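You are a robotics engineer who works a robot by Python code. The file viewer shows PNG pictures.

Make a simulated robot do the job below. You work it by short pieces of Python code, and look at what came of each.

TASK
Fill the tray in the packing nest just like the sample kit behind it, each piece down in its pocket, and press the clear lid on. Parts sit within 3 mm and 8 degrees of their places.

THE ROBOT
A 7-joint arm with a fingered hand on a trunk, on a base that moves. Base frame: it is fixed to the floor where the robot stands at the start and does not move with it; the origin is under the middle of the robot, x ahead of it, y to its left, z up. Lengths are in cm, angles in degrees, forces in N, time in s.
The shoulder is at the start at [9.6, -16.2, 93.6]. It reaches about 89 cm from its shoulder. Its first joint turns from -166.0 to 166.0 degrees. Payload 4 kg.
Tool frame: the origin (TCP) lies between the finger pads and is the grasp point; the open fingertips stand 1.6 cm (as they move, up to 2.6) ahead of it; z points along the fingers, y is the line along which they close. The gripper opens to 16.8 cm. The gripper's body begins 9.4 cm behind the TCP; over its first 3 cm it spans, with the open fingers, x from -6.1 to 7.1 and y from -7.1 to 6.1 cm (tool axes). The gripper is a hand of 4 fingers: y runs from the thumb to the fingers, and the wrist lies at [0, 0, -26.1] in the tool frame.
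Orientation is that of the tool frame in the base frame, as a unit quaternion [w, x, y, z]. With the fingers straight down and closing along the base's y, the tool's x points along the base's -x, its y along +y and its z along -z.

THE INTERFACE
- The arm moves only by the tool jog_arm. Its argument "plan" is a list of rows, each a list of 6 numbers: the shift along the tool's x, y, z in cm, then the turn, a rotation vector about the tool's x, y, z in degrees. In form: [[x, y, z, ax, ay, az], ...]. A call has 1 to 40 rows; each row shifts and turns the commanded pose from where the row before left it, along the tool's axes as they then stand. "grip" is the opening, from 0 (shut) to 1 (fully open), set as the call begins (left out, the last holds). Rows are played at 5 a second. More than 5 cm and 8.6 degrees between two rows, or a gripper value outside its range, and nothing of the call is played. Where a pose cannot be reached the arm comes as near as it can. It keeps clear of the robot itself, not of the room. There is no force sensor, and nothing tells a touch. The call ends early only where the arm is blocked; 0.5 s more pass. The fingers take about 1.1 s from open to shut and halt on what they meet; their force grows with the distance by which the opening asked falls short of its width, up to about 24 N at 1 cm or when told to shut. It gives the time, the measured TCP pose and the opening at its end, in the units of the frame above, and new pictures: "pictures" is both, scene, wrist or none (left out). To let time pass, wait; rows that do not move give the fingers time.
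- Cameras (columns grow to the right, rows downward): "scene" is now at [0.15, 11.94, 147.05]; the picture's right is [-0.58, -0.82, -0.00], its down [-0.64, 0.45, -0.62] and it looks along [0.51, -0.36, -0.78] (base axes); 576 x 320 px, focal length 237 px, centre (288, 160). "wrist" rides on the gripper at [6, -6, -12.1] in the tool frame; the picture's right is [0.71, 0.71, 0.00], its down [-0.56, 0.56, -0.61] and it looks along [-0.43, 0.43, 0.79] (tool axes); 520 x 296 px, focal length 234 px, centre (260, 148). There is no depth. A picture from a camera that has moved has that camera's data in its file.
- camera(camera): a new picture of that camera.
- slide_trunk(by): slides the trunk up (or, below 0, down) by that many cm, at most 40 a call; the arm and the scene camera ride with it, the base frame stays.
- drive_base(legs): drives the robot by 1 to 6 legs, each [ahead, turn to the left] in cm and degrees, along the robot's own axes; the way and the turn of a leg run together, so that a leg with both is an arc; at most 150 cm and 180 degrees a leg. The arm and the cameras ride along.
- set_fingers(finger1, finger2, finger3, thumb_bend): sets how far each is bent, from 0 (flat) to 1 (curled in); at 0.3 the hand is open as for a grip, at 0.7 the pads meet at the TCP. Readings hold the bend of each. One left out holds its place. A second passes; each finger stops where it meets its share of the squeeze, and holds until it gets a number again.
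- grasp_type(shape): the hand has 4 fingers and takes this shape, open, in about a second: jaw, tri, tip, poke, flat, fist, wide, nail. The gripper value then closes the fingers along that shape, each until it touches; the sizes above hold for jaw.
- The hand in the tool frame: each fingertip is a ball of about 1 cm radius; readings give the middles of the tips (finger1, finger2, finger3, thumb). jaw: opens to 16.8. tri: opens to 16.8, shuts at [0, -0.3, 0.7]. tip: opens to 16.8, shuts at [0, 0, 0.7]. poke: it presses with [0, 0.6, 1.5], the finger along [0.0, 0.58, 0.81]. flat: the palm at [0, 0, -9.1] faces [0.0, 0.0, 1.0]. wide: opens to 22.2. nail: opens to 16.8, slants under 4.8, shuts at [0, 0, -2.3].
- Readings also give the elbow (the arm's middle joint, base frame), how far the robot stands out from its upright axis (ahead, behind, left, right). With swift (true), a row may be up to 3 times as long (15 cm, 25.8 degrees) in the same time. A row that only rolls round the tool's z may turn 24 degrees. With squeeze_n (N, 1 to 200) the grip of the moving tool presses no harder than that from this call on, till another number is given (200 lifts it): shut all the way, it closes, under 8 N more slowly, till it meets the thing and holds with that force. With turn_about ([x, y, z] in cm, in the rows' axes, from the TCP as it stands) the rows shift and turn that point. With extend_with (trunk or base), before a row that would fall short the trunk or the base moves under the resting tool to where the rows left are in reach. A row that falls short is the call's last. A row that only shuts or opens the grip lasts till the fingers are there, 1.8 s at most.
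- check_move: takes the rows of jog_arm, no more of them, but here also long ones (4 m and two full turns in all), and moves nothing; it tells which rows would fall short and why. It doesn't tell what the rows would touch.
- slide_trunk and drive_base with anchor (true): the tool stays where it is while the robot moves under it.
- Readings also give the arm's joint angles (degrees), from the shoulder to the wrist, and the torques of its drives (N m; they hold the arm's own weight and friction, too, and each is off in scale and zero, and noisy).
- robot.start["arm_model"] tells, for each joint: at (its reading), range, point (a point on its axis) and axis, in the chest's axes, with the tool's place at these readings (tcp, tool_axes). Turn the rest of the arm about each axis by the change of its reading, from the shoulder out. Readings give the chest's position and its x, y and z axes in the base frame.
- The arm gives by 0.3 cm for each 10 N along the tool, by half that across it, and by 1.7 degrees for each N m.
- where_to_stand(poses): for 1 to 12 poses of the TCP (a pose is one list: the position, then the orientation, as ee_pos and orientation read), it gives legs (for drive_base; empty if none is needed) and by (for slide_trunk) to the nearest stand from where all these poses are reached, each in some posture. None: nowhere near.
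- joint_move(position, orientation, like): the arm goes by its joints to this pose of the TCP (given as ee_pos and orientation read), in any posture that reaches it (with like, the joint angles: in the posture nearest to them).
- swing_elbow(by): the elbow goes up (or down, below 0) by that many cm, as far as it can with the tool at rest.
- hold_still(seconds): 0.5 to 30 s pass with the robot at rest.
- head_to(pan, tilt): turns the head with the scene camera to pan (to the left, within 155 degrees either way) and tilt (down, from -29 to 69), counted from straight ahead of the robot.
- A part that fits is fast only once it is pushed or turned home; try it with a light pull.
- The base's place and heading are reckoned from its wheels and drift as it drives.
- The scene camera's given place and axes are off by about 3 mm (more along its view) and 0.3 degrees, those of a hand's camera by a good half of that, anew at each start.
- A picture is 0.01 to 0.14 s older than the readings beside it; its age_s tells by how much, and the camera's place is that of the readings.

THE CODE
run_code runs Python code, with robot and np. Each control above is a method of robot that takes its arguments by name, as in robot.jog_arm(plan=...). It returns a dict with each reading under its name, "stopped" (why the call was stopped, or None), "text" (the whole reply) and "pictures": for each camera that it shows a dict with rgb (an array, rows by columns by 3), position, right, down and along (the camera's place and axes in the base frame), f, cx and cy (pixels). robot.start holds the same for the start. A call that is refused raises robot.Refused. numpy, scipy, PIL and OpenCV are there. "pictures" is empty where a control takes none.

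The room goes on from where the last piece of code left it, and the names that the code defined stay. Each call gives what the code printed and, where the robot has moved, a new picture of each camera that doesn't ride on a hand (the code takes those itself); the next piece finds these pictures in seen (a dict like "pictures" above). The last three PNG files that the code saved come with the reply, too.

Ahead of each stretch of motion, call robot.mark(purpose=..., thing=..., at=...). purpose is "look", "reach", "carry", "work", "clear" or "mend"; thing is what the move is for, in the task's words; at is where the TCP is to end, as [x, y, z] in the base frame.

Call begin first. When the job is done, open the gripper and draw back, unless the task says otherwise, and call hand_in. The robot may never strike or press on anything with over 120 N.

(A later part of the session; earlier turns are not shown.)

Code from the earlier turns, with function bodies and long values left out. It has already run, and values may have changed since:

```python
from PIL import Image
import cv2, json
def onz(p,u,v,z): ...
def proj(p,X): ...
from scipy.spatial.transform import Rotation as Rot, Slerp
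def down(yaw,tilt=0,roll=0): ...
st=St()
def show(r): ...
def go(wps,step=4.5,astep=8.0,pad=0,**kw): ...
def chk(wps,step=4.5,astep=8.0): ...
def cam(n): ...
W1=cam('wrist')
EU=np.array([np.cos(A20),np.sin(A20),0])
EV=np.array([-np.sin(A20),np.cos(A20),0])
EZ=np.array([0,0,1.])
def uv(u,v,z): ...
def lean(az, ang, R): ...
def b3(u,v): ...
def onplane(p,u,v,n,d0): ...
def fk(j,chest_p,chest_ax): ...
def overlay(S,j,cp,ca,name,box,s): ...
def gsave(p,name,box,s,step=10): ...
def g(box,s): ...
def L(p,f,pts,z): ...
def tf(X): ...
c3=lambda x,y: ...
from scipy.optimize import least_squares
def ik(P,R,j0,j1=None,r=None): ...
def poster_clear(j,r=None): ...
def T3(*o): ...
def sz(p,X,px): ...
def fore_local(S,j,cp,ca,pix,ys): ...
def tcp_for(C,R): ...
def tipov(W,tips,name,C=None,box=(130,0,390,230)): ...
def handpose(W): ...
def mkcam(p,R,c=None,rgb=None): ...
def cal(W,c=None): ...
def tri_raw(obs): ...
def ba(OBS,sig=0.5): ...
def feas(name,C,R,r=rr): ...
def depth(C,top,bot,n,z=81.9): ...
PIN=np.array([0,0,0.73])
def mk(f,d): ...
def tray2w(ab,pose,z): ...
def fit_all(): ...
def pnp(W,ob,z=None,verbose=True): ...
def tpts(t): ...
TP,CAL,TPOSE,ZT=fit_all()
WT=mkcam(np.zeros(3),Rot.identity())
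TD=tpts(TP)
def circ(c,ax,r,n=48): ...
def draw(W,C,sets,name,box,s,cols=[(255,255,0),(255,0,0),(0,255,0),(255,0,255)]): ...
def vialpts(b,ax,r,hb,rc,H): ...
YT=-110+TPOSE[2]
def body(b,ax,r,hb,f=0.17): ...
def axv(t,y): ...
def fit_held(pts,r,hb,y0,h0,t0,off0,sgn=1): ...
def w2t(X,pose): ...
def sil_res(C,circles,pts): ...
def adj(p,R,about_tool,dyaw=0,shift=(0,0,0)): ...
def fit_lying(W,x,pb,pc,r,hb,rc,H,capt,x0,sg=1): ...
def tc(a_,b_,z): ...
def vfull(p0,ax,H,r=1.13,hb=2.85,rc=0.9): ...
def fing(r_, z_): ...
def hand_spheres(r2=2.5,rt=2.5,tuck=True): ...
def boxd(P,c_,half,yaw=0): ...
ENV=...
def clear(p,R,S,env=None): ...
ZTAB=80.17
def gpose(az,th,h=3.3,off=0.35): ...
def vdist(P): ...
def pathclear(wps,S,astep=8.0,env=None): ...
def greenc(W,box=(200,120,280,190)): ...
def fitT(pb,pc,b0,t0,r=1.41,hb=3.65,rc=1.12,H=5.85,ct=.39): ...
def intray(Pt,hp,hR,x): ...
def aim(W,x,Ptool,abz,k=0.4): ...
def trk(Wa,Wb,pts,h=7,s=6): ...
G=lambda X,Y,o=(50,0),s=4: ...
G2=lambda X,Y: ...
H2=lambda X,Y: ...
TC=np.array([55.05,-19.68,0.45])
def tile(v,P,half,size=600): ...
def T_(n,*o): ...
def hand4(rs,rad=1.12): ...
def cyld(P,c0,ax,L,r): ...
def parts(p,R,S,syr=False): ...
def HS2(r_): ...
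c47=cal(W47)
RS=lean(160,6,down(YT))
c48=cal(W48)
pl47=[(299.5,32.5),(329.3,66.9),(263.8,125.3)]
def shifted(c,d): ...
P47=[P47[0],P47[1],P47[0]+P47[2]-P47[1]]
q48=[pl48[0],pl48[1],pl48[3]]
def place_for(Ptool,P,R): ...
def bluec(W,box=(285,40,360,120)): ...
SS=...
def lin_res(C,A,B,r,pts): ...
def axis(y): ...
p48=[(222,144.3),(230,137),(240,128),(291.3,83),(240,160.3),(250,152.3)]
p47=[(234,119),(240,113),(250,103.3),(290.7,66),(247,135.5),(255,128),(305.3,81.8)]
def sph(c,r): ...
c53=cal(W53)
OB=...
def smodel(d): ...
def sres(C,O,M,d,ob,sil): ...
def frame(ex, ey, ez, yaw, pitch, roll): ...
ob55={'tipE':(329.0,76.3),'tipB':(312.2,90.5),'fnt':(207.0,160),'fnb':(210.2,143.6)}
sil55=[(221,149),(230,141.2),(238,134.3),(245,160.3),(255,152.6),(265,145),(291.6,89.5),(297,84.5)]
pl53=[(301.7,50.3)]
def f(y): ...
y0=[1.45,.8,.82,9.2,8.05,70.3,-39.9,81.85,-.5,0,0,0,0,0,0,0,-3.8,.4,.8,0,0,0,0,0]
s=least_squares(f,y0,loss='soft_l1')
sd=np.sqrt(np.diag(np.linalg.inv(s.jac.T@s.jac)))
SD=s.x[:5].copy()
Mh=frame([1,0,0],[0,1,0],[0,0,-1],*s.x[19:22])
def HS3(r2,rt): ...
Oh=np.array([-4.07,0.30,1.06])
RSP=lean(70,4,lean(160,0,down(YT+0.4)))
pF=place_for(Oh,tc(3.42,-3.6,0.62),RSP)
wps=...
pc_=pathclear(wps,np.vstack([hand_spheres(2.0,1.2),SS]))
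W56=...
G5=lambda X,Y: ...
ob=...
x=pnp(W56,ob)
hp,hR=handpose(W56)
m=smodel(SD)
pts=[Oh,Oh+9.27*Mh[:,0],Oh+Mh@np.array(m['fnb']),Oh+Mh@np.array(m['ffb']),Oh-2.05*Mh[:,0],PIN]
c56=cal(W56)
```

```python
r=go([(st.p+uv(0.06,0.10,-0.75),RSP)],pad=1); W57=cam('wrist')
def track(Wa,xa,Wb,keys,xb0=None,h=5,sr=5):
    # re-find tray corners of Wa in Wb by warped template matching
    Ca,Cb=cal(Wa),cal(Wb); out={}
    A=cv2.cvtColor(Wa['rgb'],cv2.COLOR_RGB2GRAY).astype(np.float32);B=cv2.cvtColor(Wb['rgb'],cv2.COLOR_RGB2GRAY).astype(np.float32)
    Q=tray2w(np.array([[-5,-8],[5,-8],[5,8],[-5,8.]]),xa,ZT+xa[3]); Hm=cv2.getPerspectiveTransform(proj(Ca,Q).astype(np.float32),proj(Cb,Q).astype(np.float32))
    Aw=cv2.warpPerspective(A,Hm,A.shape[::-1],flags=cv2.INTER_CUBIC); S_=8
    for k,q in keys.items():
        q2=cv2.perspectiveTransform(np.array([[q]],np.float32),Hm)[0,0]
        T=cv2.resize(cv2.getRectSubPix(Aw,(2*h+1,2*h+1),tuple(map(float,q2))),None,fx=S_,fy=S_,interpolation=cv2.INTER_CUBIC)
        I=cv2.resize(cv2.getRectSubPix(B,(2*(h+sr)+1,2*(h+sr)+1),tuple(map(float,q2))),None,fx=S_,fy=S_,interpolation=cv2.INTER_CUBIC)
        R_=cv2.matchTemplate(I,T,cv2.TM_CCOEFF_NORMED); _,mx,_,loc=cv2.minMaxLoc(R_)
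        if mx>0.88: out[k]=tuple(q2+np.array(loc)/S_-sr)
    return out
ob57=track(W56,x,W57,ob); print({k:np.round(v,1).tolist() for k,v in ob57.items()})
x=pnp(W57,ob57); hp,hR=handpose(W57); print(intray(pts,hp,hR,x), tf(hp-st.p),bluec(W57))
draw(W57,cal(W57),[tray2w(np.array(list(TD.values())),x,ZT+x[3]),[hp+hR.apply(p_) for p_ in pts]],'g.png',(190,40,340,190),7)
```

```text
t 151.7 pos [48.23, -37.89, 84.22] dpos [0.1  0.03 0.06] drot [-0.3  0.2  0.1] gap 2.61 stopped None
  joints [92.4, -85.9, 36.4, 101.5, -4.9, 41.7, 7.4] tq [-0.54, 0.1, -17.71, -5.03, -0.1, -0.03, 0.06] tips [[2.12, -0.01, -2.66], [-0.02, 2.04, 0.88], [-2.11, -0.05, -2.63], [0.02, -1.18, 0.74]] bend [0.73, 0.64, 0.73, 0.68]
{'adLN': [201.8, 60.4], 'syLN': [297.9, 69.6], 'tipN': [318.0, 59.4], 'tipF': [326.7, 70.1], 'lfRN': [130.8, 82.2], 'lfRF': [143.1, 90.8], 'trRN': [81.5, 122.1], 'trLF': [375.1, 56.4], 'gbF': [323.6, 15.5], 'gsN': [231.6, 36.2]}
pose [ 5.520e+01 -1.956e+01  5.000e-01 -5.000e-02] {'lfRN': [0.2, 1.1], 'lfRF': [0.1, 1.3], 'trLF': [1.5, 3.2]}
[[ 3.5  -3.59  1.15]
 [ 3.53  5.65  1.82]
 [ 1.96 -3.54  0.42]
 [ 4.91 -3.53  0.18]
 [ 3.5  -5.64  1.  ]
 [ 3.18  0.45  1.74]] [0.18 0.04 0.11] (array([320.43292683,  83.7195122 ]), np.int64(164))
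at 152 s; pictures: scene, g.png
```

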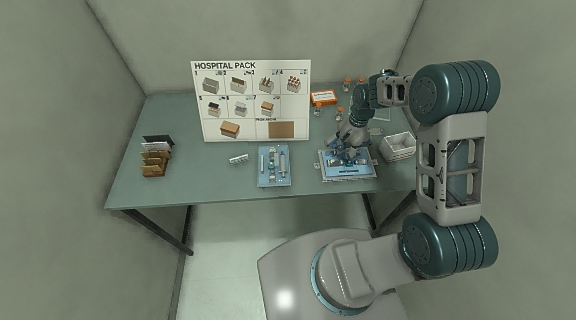

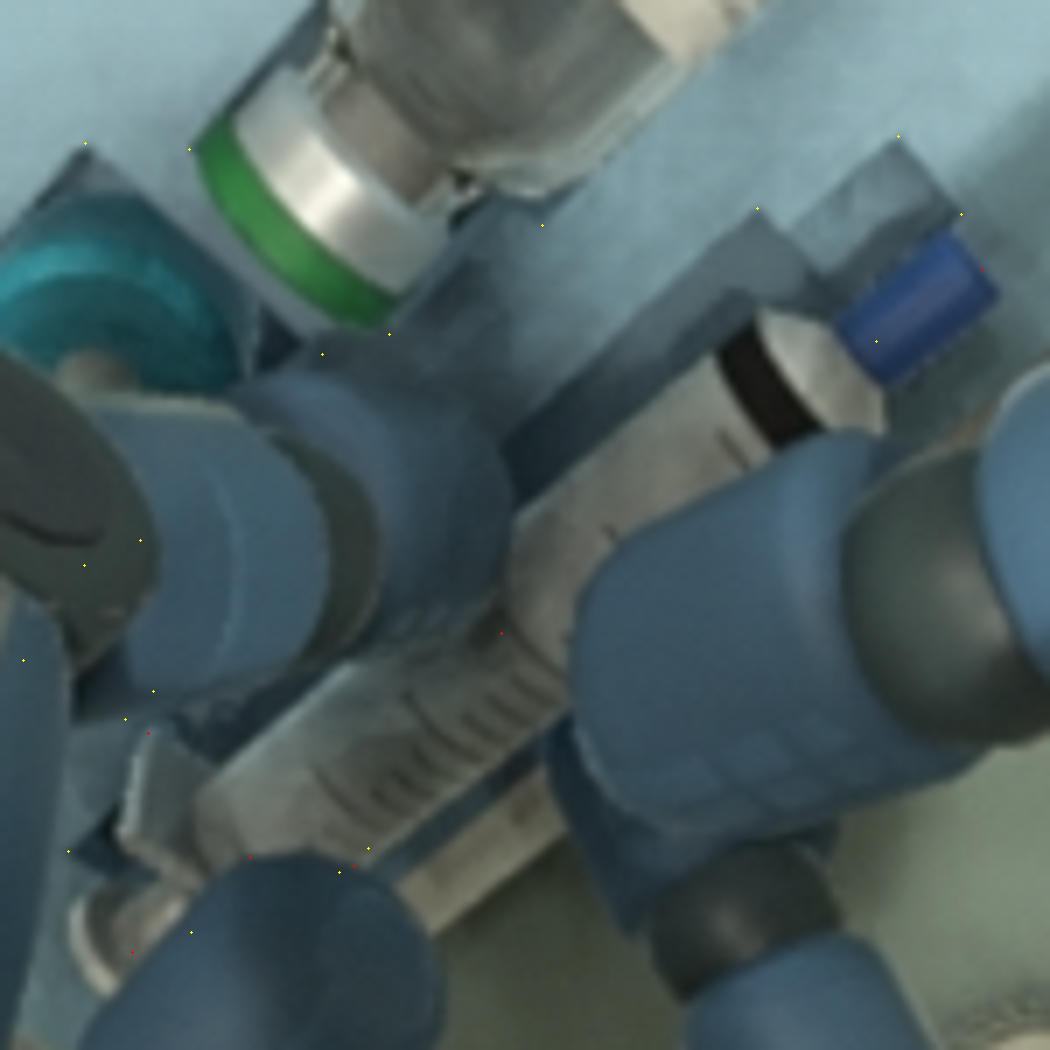

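```python
r=go([(st.p+uv(-0.09,0.0,-0.5),RSP)],pad=1); W58=cam('wrist')
ob58=track(W57,x,W58,ob57); print(list(ob58))
x=pnp(W58,ob58); hp,hR=handpose(W58); print(intray(pts,hp,hR,x), tf(hp-st.p),bluec(W58))
draw(W58,cal(W58),[tray2w(np.array(list(TD.values())),x,ZT+x[3]),[hp+hR.apply(p_) for p_ in pts]],'g.png',(190,40,340,190),7)
```

```text
t 152.5 pos [48.24, -38.01, 83.84] dpos [ 0.2  -0.12  0.18] drot [-0.3  0.   0.1] gap 2.7 stopped None
  joints [92.4, -86.0, 36.9, 101.8, -4.8, 40.7, 7.3] tq [0.12, 0.11, -16.41, -3.98, -0.15, 0.16, 0.01] tips [[2.12, -0.01, -2.66], [0.0, 1.91, 0.84], [-2.11, -0.05, -2.63], [-0.04, -1.48, 0.63]] bend [0.73, 0.65, 0.73, 0.67]
['adLN', 'tipN', 'lfRN', 'lfRF', 'trRN', 'trLF', 'gbF', 'gsN']
pose [ 5.502e+01 -1.957e+01  5.900e-01  4.000e-02] {'lfRN': [0.4, 0.9], 'lfRF': [0.1, 1.0], 'trLF': [1.1, 3.6], 'gsN': [0.0, -0.9]}
[[ 3.44 -3.58  0.67]
 [ 3.46  5.66  1.35]
 [ 1.9  -3.53 -0.06]
 [ 4.84 -3.51 -0.29]
 [ 3.43 -5.63  0.52]
 [ 3.11  0.46  1.26]] [0.02 0.04 0.23] (array([314.7961165 ,  78.85436893]), np.int64(206))
at 153 s; pictures: scene, g.png
```

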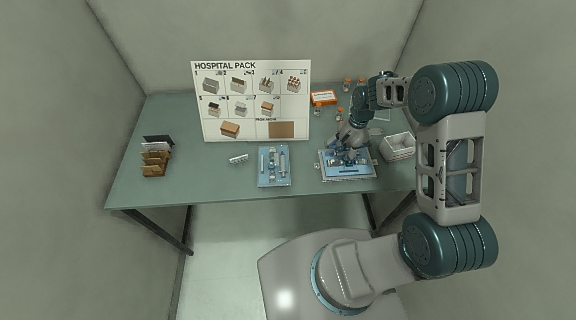

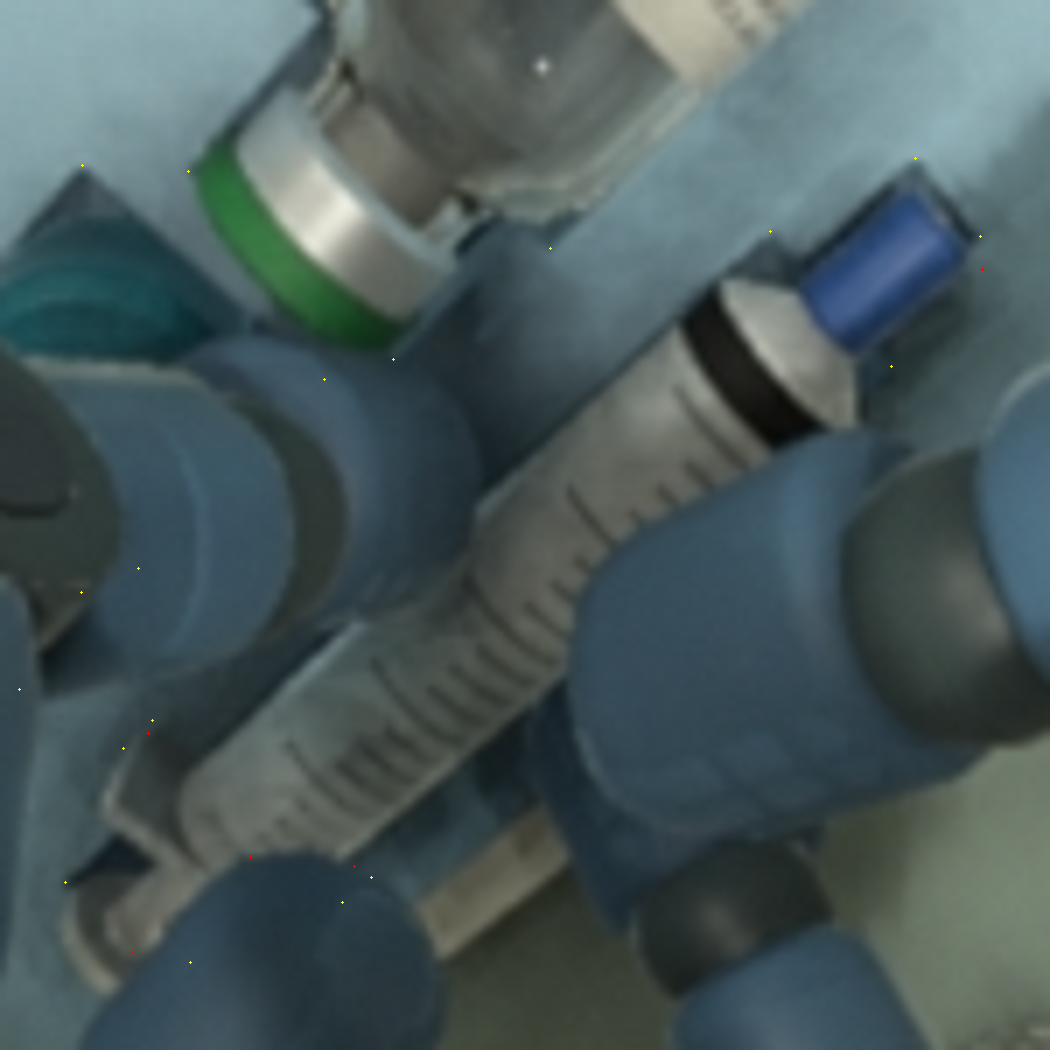

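```python
gsave(W58,'g.png',(190,115,275,190),12,5)
gsave(W58,'g2.png',(270,50,345,115),13,5)
```

```text
at 153 s; pictures: g.png, g2.png
```

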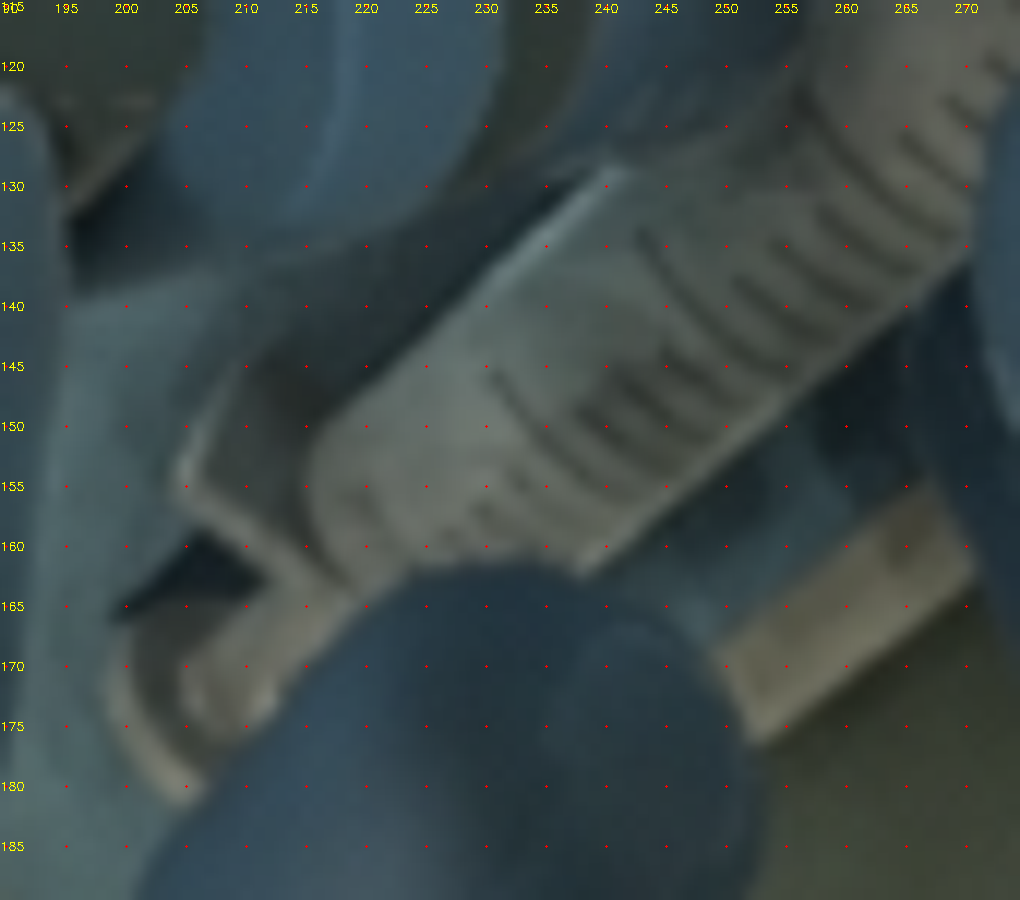

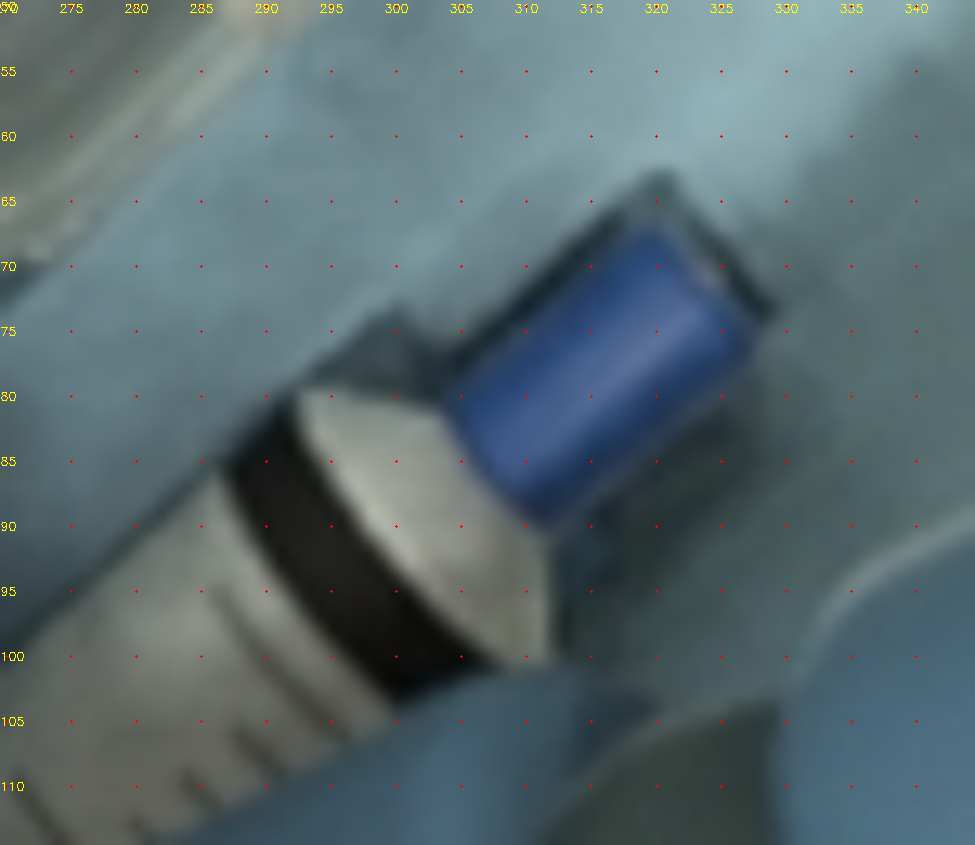

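```python
def fit_syr(W,x,ob,sil,aprior=0.1):
    C=cal(W); ea=tray2w([1,0],x,0)[0]-tray2w([0,0],x,0)[0]; eb=tray2w([0,1],x,0)[0]-tray2w([0,0],x,0)[0]
    def f(y):
        O=tray2w(y[:2],x,ZT+x[3]+y[2])[0]; M=frame(eb,ea,EZ,*y[3:]); return np.r_[sres(C,O,M,SD,ob,sil),(y[0]-3.37)/aprior,(y[0]+9*np.radians(y[3])-3.37)/aprior]
    s=least_squares(f,[3.37,-3.57,.4,0,0,0],loss='soft_l1'); print('a,b,z,yaw,pitch,roll',s.x.round(2),np.sqrt(np.diag(np.linalg.inv(s.jac.T@s.jac))).round(2),s.fun.round(1),'tip z',s.x[2]+9.3*np.radians(s.x[4]))
fit_syr(W58,x,{'tipE':(323.7,71.2),'tipB':(307.3,85.5),'fnt':(204.3,155.3)},[(222,144),(230,136.8),(238,129.6),(241,160),(250,152.5),(260,144.5),(286.5,85.5),(275,95.5)])
```

```text
a,b,z,yaw,pitch,roll [ 3.2  -3.68  0.59  0.16 -0.03 -3.67] [0.05 0.03 0.12 1.2  2.77 1.79] [-0.5  0.6  0.9 -0.5 -0.1  0.   0.9  0.7  0.4  0.4  0.5  1.2 -0.2  0.6
 -1.7 -1.4] tip z 0.5829882028797013
at 153 s; pictures: none, as the robot has not moved
```

```python
robot.mark(purpose='clear',thing='syringe',at=[float(x_) for x_ in st.p+[0,0,4]])
r=robot.set_fingers(finger2=0.622,thumb_bend=0.663); show(r)
W59=cam('wrist')
ob59=track(W58,x,W59,ob58); print(list(ob59)); x=pnp(W59,ob59); print(bluec(W59))
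draw(W59,cal(W59),[tray2w(np.array(list(TD.values())),x,ZT+x[3])],'g.png',(190,40,340,190),7)
```

```text
t 154.2 pos [48.19, -37.99, 83.79] dpos [ 0.15 -0.1   0.13] drot [-0.3  0.   0.1] gap 2.81 stopped None
  joints [92.4, -85.9, 37.0, 101.7, -4.8, 40.8, 7.3] tq [-0.12, -0.02, -17.88, -4.83, -0.12, -0.01, 0.0] tips [[2.12, -0.01, -2.66], [0.05, 2.33, 0.87], [-2.11, -0.05, -2.63], [0.04, -1.82, 0.63]] bend [0.73, 0.63, 0.73, 0.66]
['adLN', 'tipN', 'lfRN', 'lfRF', 'trRN', 'trLF', 'gbF', 'gsN']
pose [ 55.03 -19.57   0.57   0.07] {'lfRN': [0.2, 1.0], 'lfRF': [0.5, 1.7], 'trLF': [1.3, 3.7], 'gsN': [-0.0, -0.9]}
(array([316.56707317,  75.07926829]), np.int64(164))
at 154 s; pictures: scene, g.png
```

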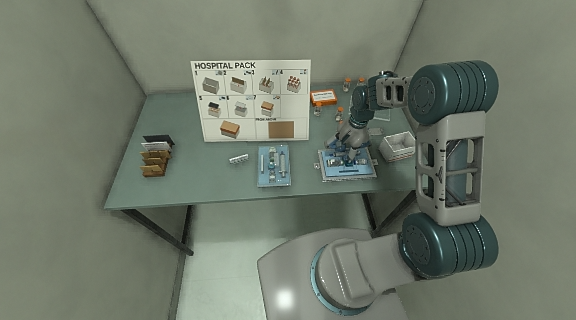

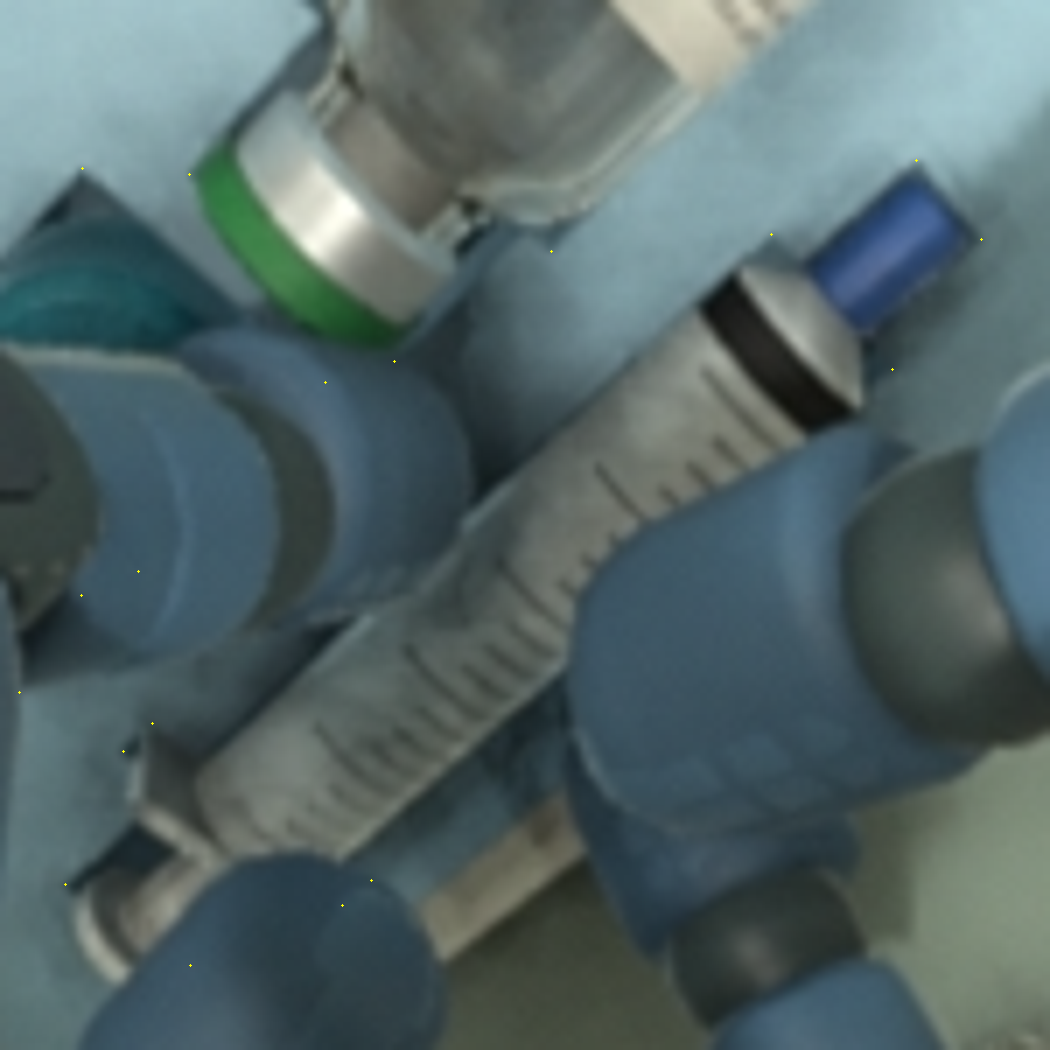

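```python
G7=lambda X,Y:G(X,Y,(190,40),7)
fit_syr(W59,x,{'tipE':G7(944,203),'tipB':G7(835,302),'fnt':G7(135,812)},[G7(*q) for q in [(215,765),(300,685),(350,640),(370,840),(450,770),(540,695),(700,310),(600,400)]])
def sheet(P,half,name,n=28,size=200):
    tiles=[]
    for k,v in list(globals().items()):
        if isinstance(v,dict) and 'rgb' in v and 'position' in v and v['rgb'] is not None and k[0] in 'WS' and k!='WT':
            q=proj(v,P); d=(P-np.array(v['position']))@np.array(v['along']); h_,w_=v['rgb'].shape[:2]
            if d>0 and 0<q[0]<w_ and 0<q[1]<h_:
                hw=int(half*v['f']/d); t=np.array(Image.fromarray(v['rgb']).crop((int(q[0])-hw,int(q[1])-hw,int(q[0])+hw,int(q[1])+hw)).resize((size,size),Image.BICUBIC)); c_=tf(v['position'])
                cv2.putText(t,k+' %d,%d,%d'%tuple(c_),(2,14),0,0.45,(255,255,0),1); tiles.append((d,t))
    tiles=[t for d,t in sorted(tiles,key=lambda z:z[0])][:n]
    while len(tiles)%7: tiles.append(np.zeros((size,size,3),np.uint8))
    Image.fromarray(np.vstack([np.hstack(tiles[i:i+7]) for i in range(0,len(tiles),7)])).save(name)
S60=cam('scene')
sheet(uv(58.6,20,81.5),6,'t.png'); sheet(uv(56,11,82.5),7,'t2.png',35)
```

```text
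a,b,z,yaw,pitch,roll [ 3.41 -3.54  0.39 -0.18 -2.42  0.07] [0.05 0.03 0.12 0.79 1.86 1.76] [-0.1  1.1  1.1  0.2  0.3 -0.1 -0.2 -0.5 -1.2 -1.4 -1.2 -0.  -1.9 -0.7
  0.4  0.1] tip z -0.0007868148484928006
at 154 s; pictures: t.png, t2.png
```

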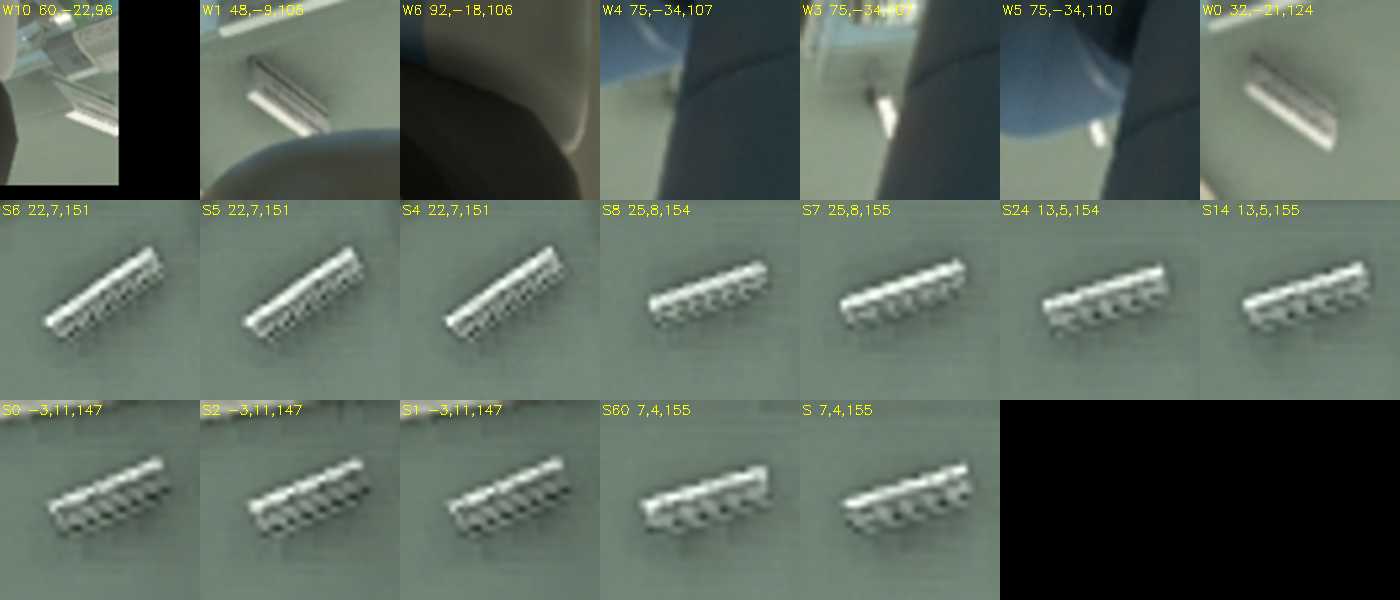

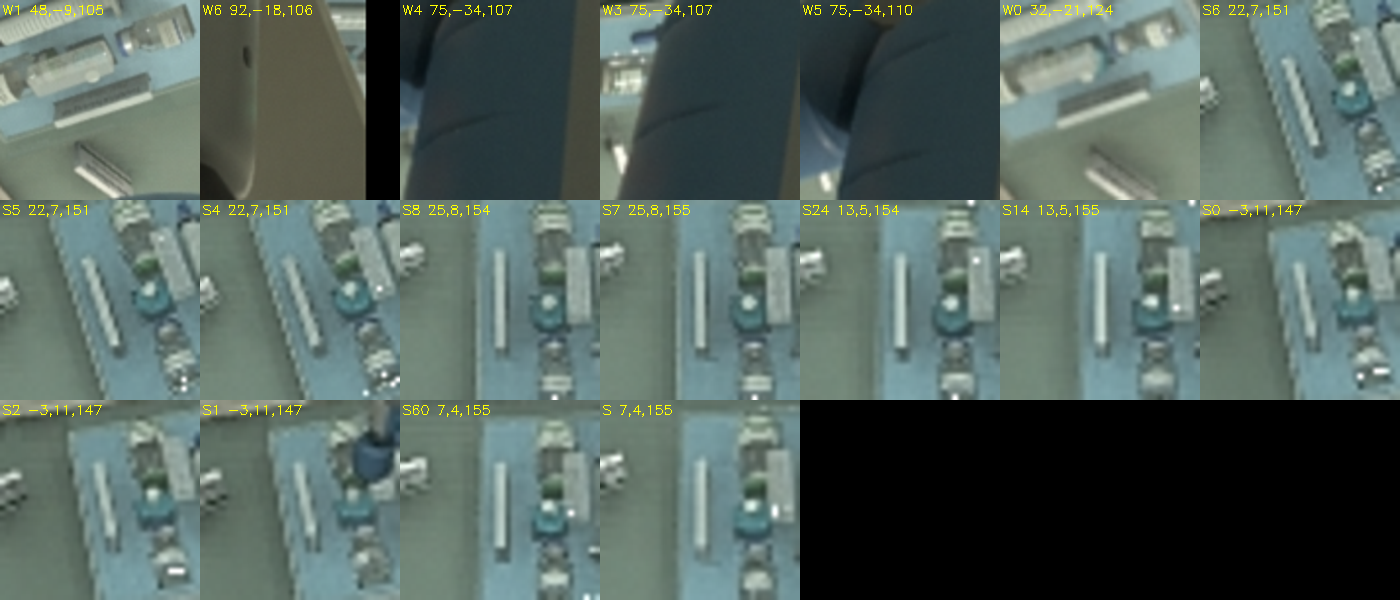

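```python
mask=np.zeros((296,520),np.uint8)
for poly in ([(50,296),(55,255),(75,212),(125,90),(140,72),(245,76),(258,110),(248,128),(190,140),(178,250)],[(270,135),(305,99),(385,68),(408,40),(457,36),(482,100),(472,245),(470,296),(360,215),(365,132),(330,150),(290,161)],[(268,150),(318,153),(350,222),(300,222)],[(200,190),(228,160),(255,178),(208,260),(172,250)],[(50,296),(110,248),(215,258),(265,222),(340,218),(420,250),(450,296)]):
    cv2.fillPoly(mask,[np.array(poly,np.int32)],1)
def vis(p,R,P):
    Q=R.inv().apply(np.array(P)-p); q=proj(WT,Q); d=(Q-WT['position'])@WT['along']; ok=(d>0)&(q[:,0]>2)&(q[:,0]<517)&(q[:,1]>2)&(q[:,1]<293)
    return np.mean([o and mask[int(b),int(a)]==0 for o,(a,b) in zip(ok,q)])
# locate loose leaflet
gsave(S60,'g.png',(222,146,256,172),30,5); gsave(W1,'g2.png',(int(proj(W1,uv(58.6,20,81.5))[0])-40,int(proj(W1,uv(58.6,20,81.5))[1])-55,int(proj(W1,uv(58.6,20,81.5))[0])+40,int(proj(W1,uv(58.6,20,81.5))[1])+25),12,5)
PS=[uv(u_,11.6,82.7) for u_ in np.linspace(53,59,9)]; PL=[np.array([62,-1+t,z_]) for t in np.linspace(-3.4,3.4,7) for z_ in (80.2,82.8)]
for yaw in (-150,-135,-120,-110,-100,-90):
    for dz in (4,7,10):
        R=down(yaw); p=np.array([62,-1,82.3+dz]); print(yaw,dz,round(vis(p,R,PS),2),round(vis(p,R,PL),2),tf(p+R.apply(WT['position'])).round(1))
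```

```text
-150 4 0.33 1.0 [57.8 28.8 98.4]
-150 7 0.78 1.0 [ 57.8  28.8 101.4]
-150 10 1.0 1.0 [ 57.8  28.8 104.4]
-135 4 0.33 1.0 [55.6 28.3 98.4]
-135 7 0.67 1.0 [ 55.6  28.3 101.4]
-135 10 0.56 1.0 [ 55.6  28.3 104.4]
-120 4 0.44 0.93 [53.6 27.2 98.4]
-120 7 0.44 0.79 [ 53.6  27.2 101.4]
-120 10 0.22 0.79 [ 53.6  27.2 104.4]
-110 4 0.22 0.79 [52.5 26.2 98.4]
-110 7 0.33 0.64 [ 52.5  26.2 101.4]
-110 10 0.0 0.79 [ 52.5  26.2 104.4]
-100 4 0.0 0.71 [51.6 25.1 98.4]
-100 7 0.11 0.64 [ 51.6  25.1 101.4]
-100 10 0.0 0.71 [ 51.6  25.1 104.4]
-90 4 0.11 0.64 [50.8 23.8 98.4]
-90 7 0.11 0.64 [ 50.8  23.8 101.4]
-90 10 0.22 0.71 [ 50.8  23.8 104.4]
at 154 s; pictures: g.png, g2.png
```

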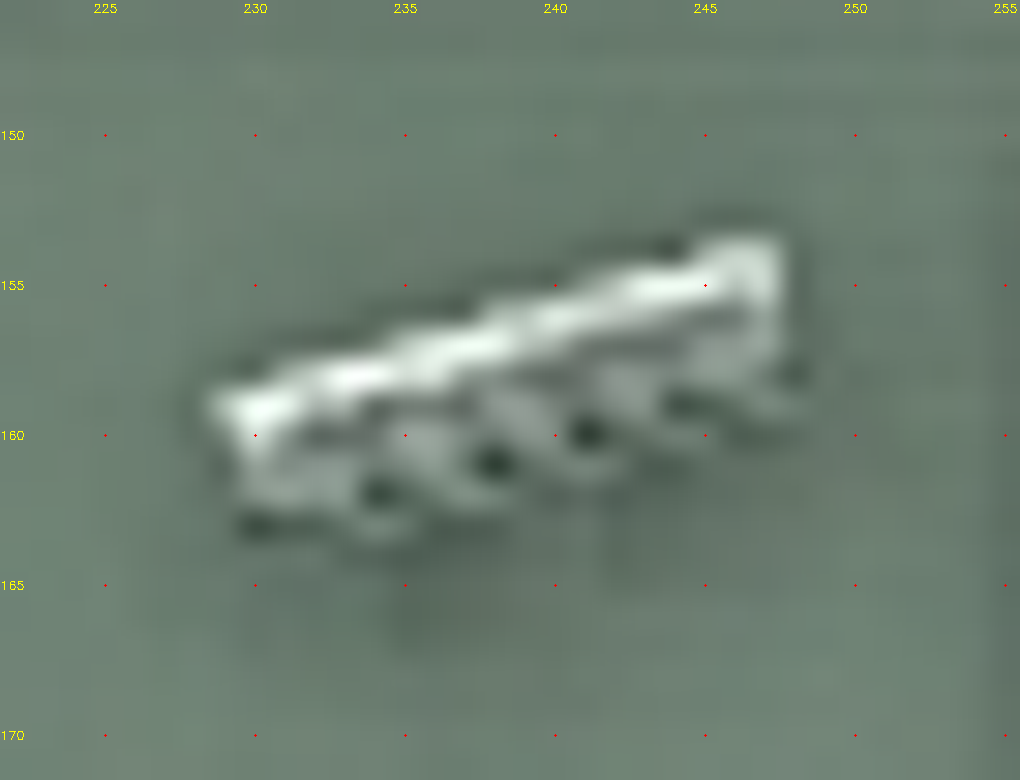

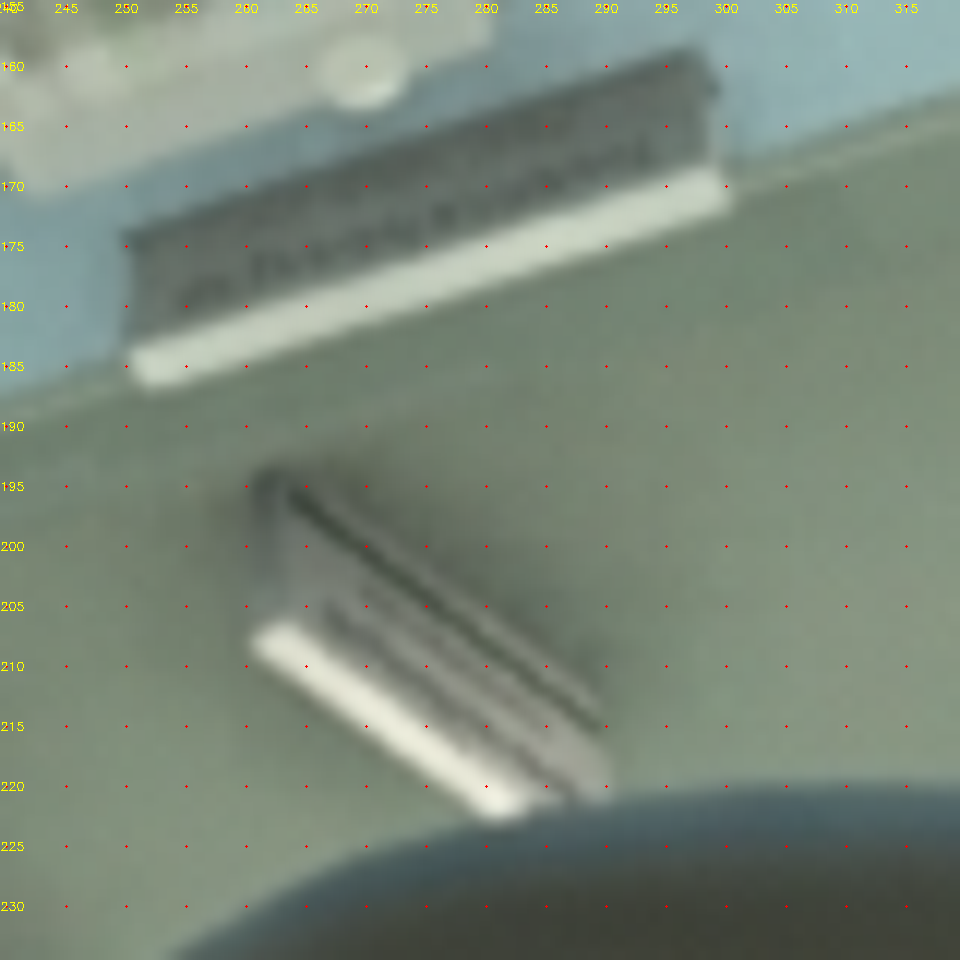

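```python
e1,e2=onz(S60,228.7,159,82.75),onz(S60,247.5,154.2,82.75); LC=(e1+e2)/2; print(e1,e2,LC,np.degrees(np.arctan2(*(e1-e2)[1::-1])))
ENV['sample']=(uv(56,7.2,82.5),[9,6.2,2.35],0); ENV['shandle']=(uv(56,7.2,85.5),[2.6,.6,.9],0)
RL0=down(-116)
wps=[(st.p+uv(0.3,0,3.2),RSP,1.6),(tcp_for(uv(58,-12,90),RL0),RL0,4.5),(tcp_for(uv(58,14,90.3),RL0),RL0,4.5),(tcp_for(LC*[1,1,0]+[0,0.5,88.3],RL0),RL0,3.5)]
pc_=pathclear(wps,hand_spheres(2.6,1.9)); print({k:min(v) for k,v in pc_.items()})
c=chk(wps); chk(wps+[(tcp_for(LC*[1,1,0]+[0,1,82.4],down(-90)),down(-90))]); chk(wps+[(wps[-1][0],down(-20)),(tcp_for(LC*[1,1,0]+[0,-1,86.4],down(90)),down(90)),(tcp_for(LC*[1,1,0]+[0,-1,82.4],down(90)),down(90))],astep=12)
if 'every row' in c['text']:
    robot.mark(purpose='reach',thing='leaflet',at=[float(LC[0]),float(LC[1])+1,83.15])
    r=go(wps,pad=1); W61=cam('wrist')
    Image.fromarray(W61['rgb']).resize((1300,740),Image.BICUBIC).save('w.png')
```

```text
[62.8288369   2.02744934 82.75      ] [62.12505416 -5.02931865 82.75      ] [62.47694553 -1.50093466 82.75      ] 84.30463333811005
{'table': 2.6, 'nest': 1.2, 'tray': 1.0, 'carton': 6.1, 'wall': 23.7, 'lid': 17.6, 'ov1': 5.5, 'ov2': 12.1, 'sample': 4.1, 'shandle': 2.8}
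13 every row is in reach
fingertips at the last pose, as now bent (base frame): [[63.6, 0.8, 91.5], [64.7, -2.1, 88.2], [61.7, -3.0, 91.6], [61.0, -0.3, 88.2]]
17 every row is in reach
fingertips at the last pose, as now bent (base frame): [[62.7, 1.5, 85.7], [65.0, -0.6, 82.3], [62.7, -2.7, 85.7], [60.9, -0.6, 82.4]]
32 every row is in reach
fingertips at the last pose, as now bent (base frame): [[62.6, -4.7, 85.7], [60.3, -2.6, 82.2], [62.6, -0.5, 85.6], [64.4, -2.6, 82.4]]
t 157.4 pos [62.69, -1.06, 89.11] dpos [ 0.21 -0.06  0.08] drot [-0.3 -0.  -0.1] gap 2.81 stopped None
  joints [43.3, -83.8, 44.7, 72.9, 0.3, 62.4, 57.9] tq [-0.06, -0.4, -20.96, -5.92, -0.13, -0.07, -0.03] tips [[2.12, -0.01, -2.66], [0.03, 2.63, 0.76], [-2.11, -0.05, -2.63], [0.04, -1.82, 0.63]] bend [0.73, 0.62, 0.73, 0.66]
at 157 s; pictures: scene, w.png
```

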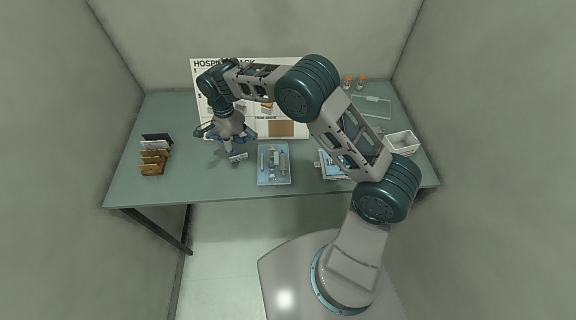

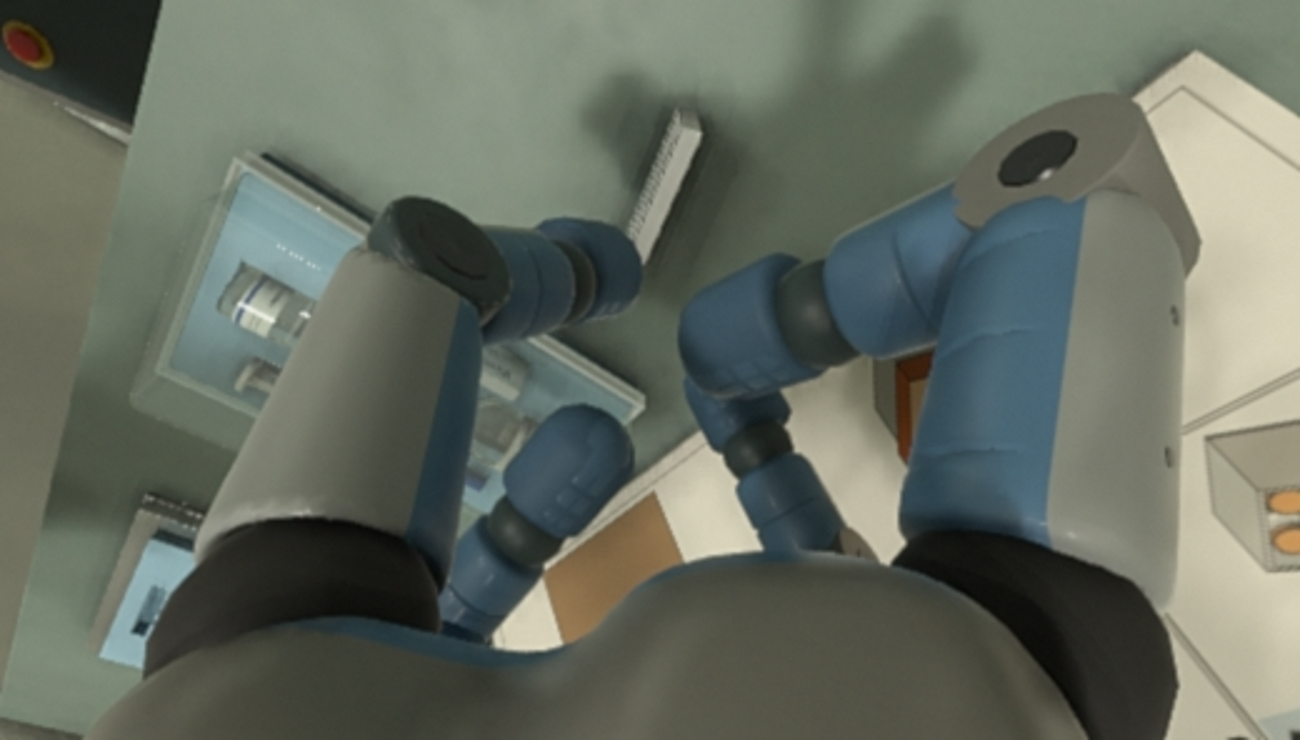

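```python
gsave(W61,'g.png',(180,125,265,210),12,10)
gsave(W61,'g2.png',(235,35,300,115),12,5)
gsave(W61,'g3.png',(45,50,165,180),8,10)
```

```text
at 157 s; pictures: g.png, g2.png, g3.png
```

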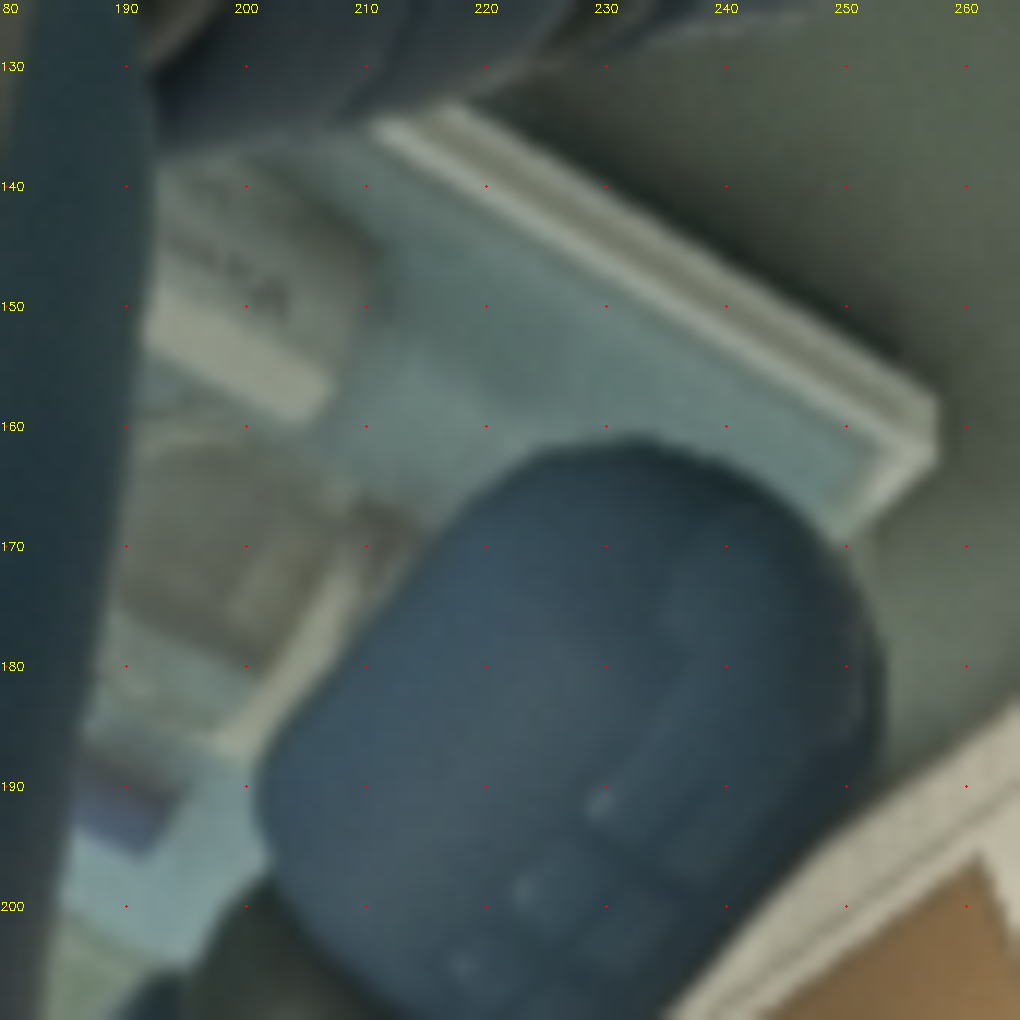

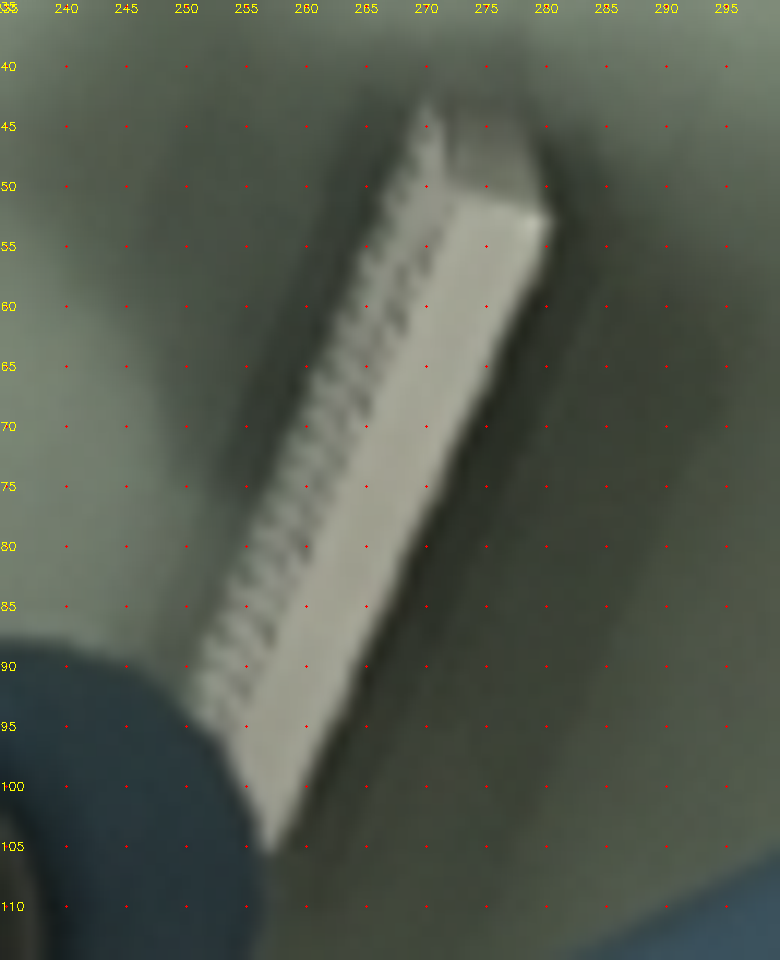

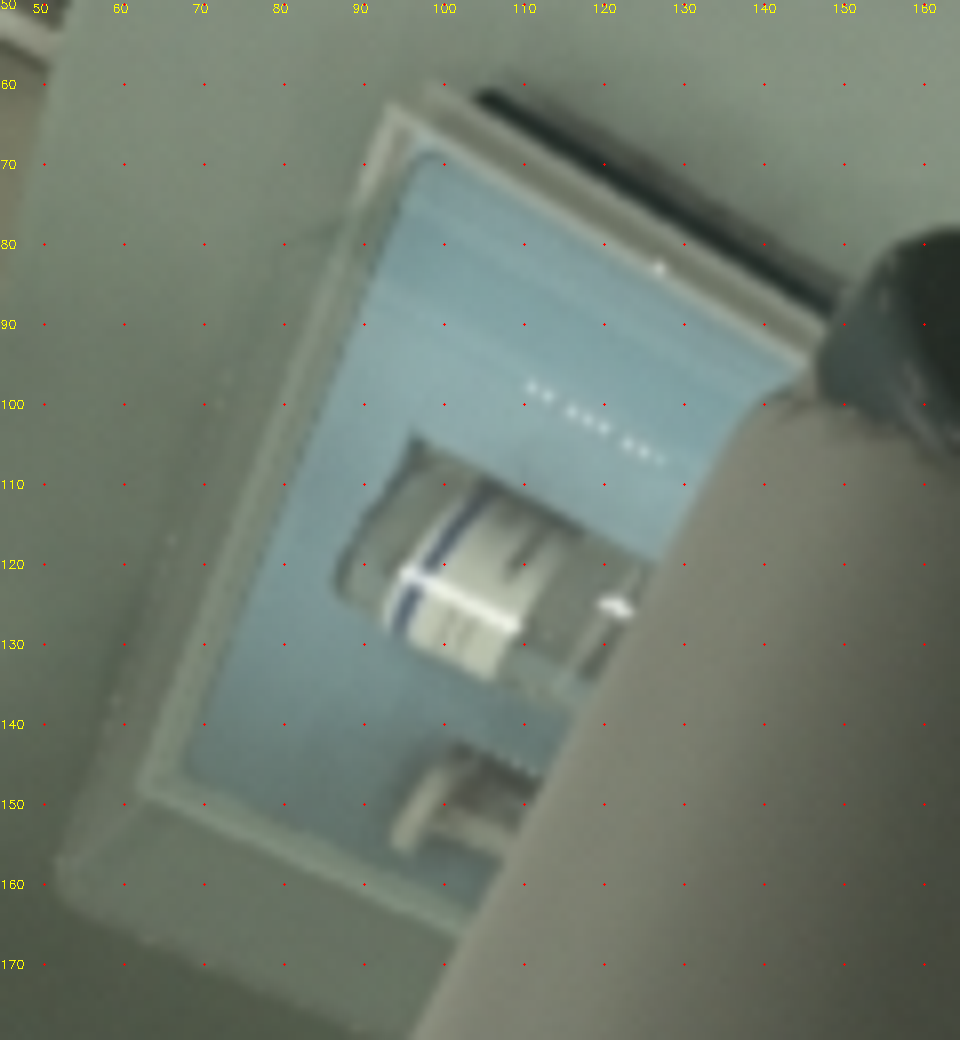

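```python
c61=cal(W61); hp,hR=handpose(W61)
print('bottom',onz(c61,269.8,42,ZTAB),onz(c61,278,44,ZTAB),onz(c61,250.3,92,ZTAB))
for H_ in (2.2,2.5,2.8):
    A_=[onz(c61,*q,ZTAB+H_) for q in ((272.3,50.2),(280.8,52.2),(257.2,105.5),(254.3,95.5))]; print(H_,np.round(A_,2)[:,:2].tolist(),np.degrees(np.arctan2(*(A_[1]-A_[2])[1::-1])),np.degrees(np.arctan2(*(A_[0]-A_[3])[1::-1])))
c1=cal(W1); 
b_=onz(c1,263,193.3,ZTAB); print(b_,[ (H_,onz(c1,263.5,206.3,ZTAB+H_).round(2)) for H_ in (2.2,2.5,2.8)])
print(hp+hR.apply(PIN), hp-st.p)
```

```text
bottom [62.26045238  2.3406443  80.17      ] [62.97308465  2.41651781 80.17      ] [62.06115523 -2.50465097 80.17      ]
2.2 [[62.4, 2.33], [63.07, 2.41], [62.8, -2.55], [62.26, -1.71]] 86.89369501976736 88.01365620533876
2.5 [[62.36, 2.41], [63.02, 2.48], [62.76, -2.39], [62.22, -1.57]] 86.89369501976736 88.01365620533873
2.8 [[62.31, 2.48], [62.97, 2.55], [62.71, -2.24], [62.18, -1.43]] 86.89369501976735 88.0136562053387
[62.29640105 -5.02038005 80.17      ] [(2.2, array([62.6 , -4.64, 82.37])), (2.5, array([62.33, -4.92, 82.67])), (2.8, array([62.07, -5.2 , 82.97]))]
[62.66442876 -1.10893349 88.3898419 ] [ 0.18803657 -0.10513219  0.08983606]
at 157 s; pictures: none, as the robot has not moved
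```

```python
RL=down(-92.5)
pL=tcp_for(np.array([62.58,0.08,ZTAB+2.12]),RL)+0.5*(st.p-hp)
print(clear(pL,RL,hand_spheres(1.8,1.8)))
r=robot.set_fingers(finger2=0.663); 
r=go([(pL+[0,0,2.2],RL,2),(pL,RL,1.1)],pad=1); W62=cam('wrist'); c62=cal(W62); hp,hR=handpose(W62); print(hp+hR.apply(PIN),hp-st.p)
gsave(W62,'g.png',(190,40,350,180),6)
```

```text
{'table': 0.9, 'nest': 23.7, 'tray': 24.8, 'carton': 46.8, 'wall': 65.0, 'lid': 44.6, 'ov1': 33.8, 'ov2': 37.5, 'sample': 1.6, 'shandle': 5.7}
t 160.1 pos [62.78, 0.12, 83.04] dpos [ 0.29 -0.01  0.06] drot [-0.2  0.   0.1] gap 2.81 stopped None
  joints [40.1, -81.8, 50.9, 75.3, 0.1, 53.8, 35.5] tq [-0.51, 0.8, -21.28, -5.96, -0.05, -0.03, 0.04] tips [[2.12, -0.01, -2.66], [-0.04, 1.83, 0.63], [-2.11, -0.05, -2.63], [0.04, -1.82, 0.63]] bend [0.73, 0.66, 0.73, 0.66]
[62.77207732  0.11487894 82.29508843] [ 0.2868739  -0.01639057  0.05000489]
at 160 s; pictures: scene, g.png
```

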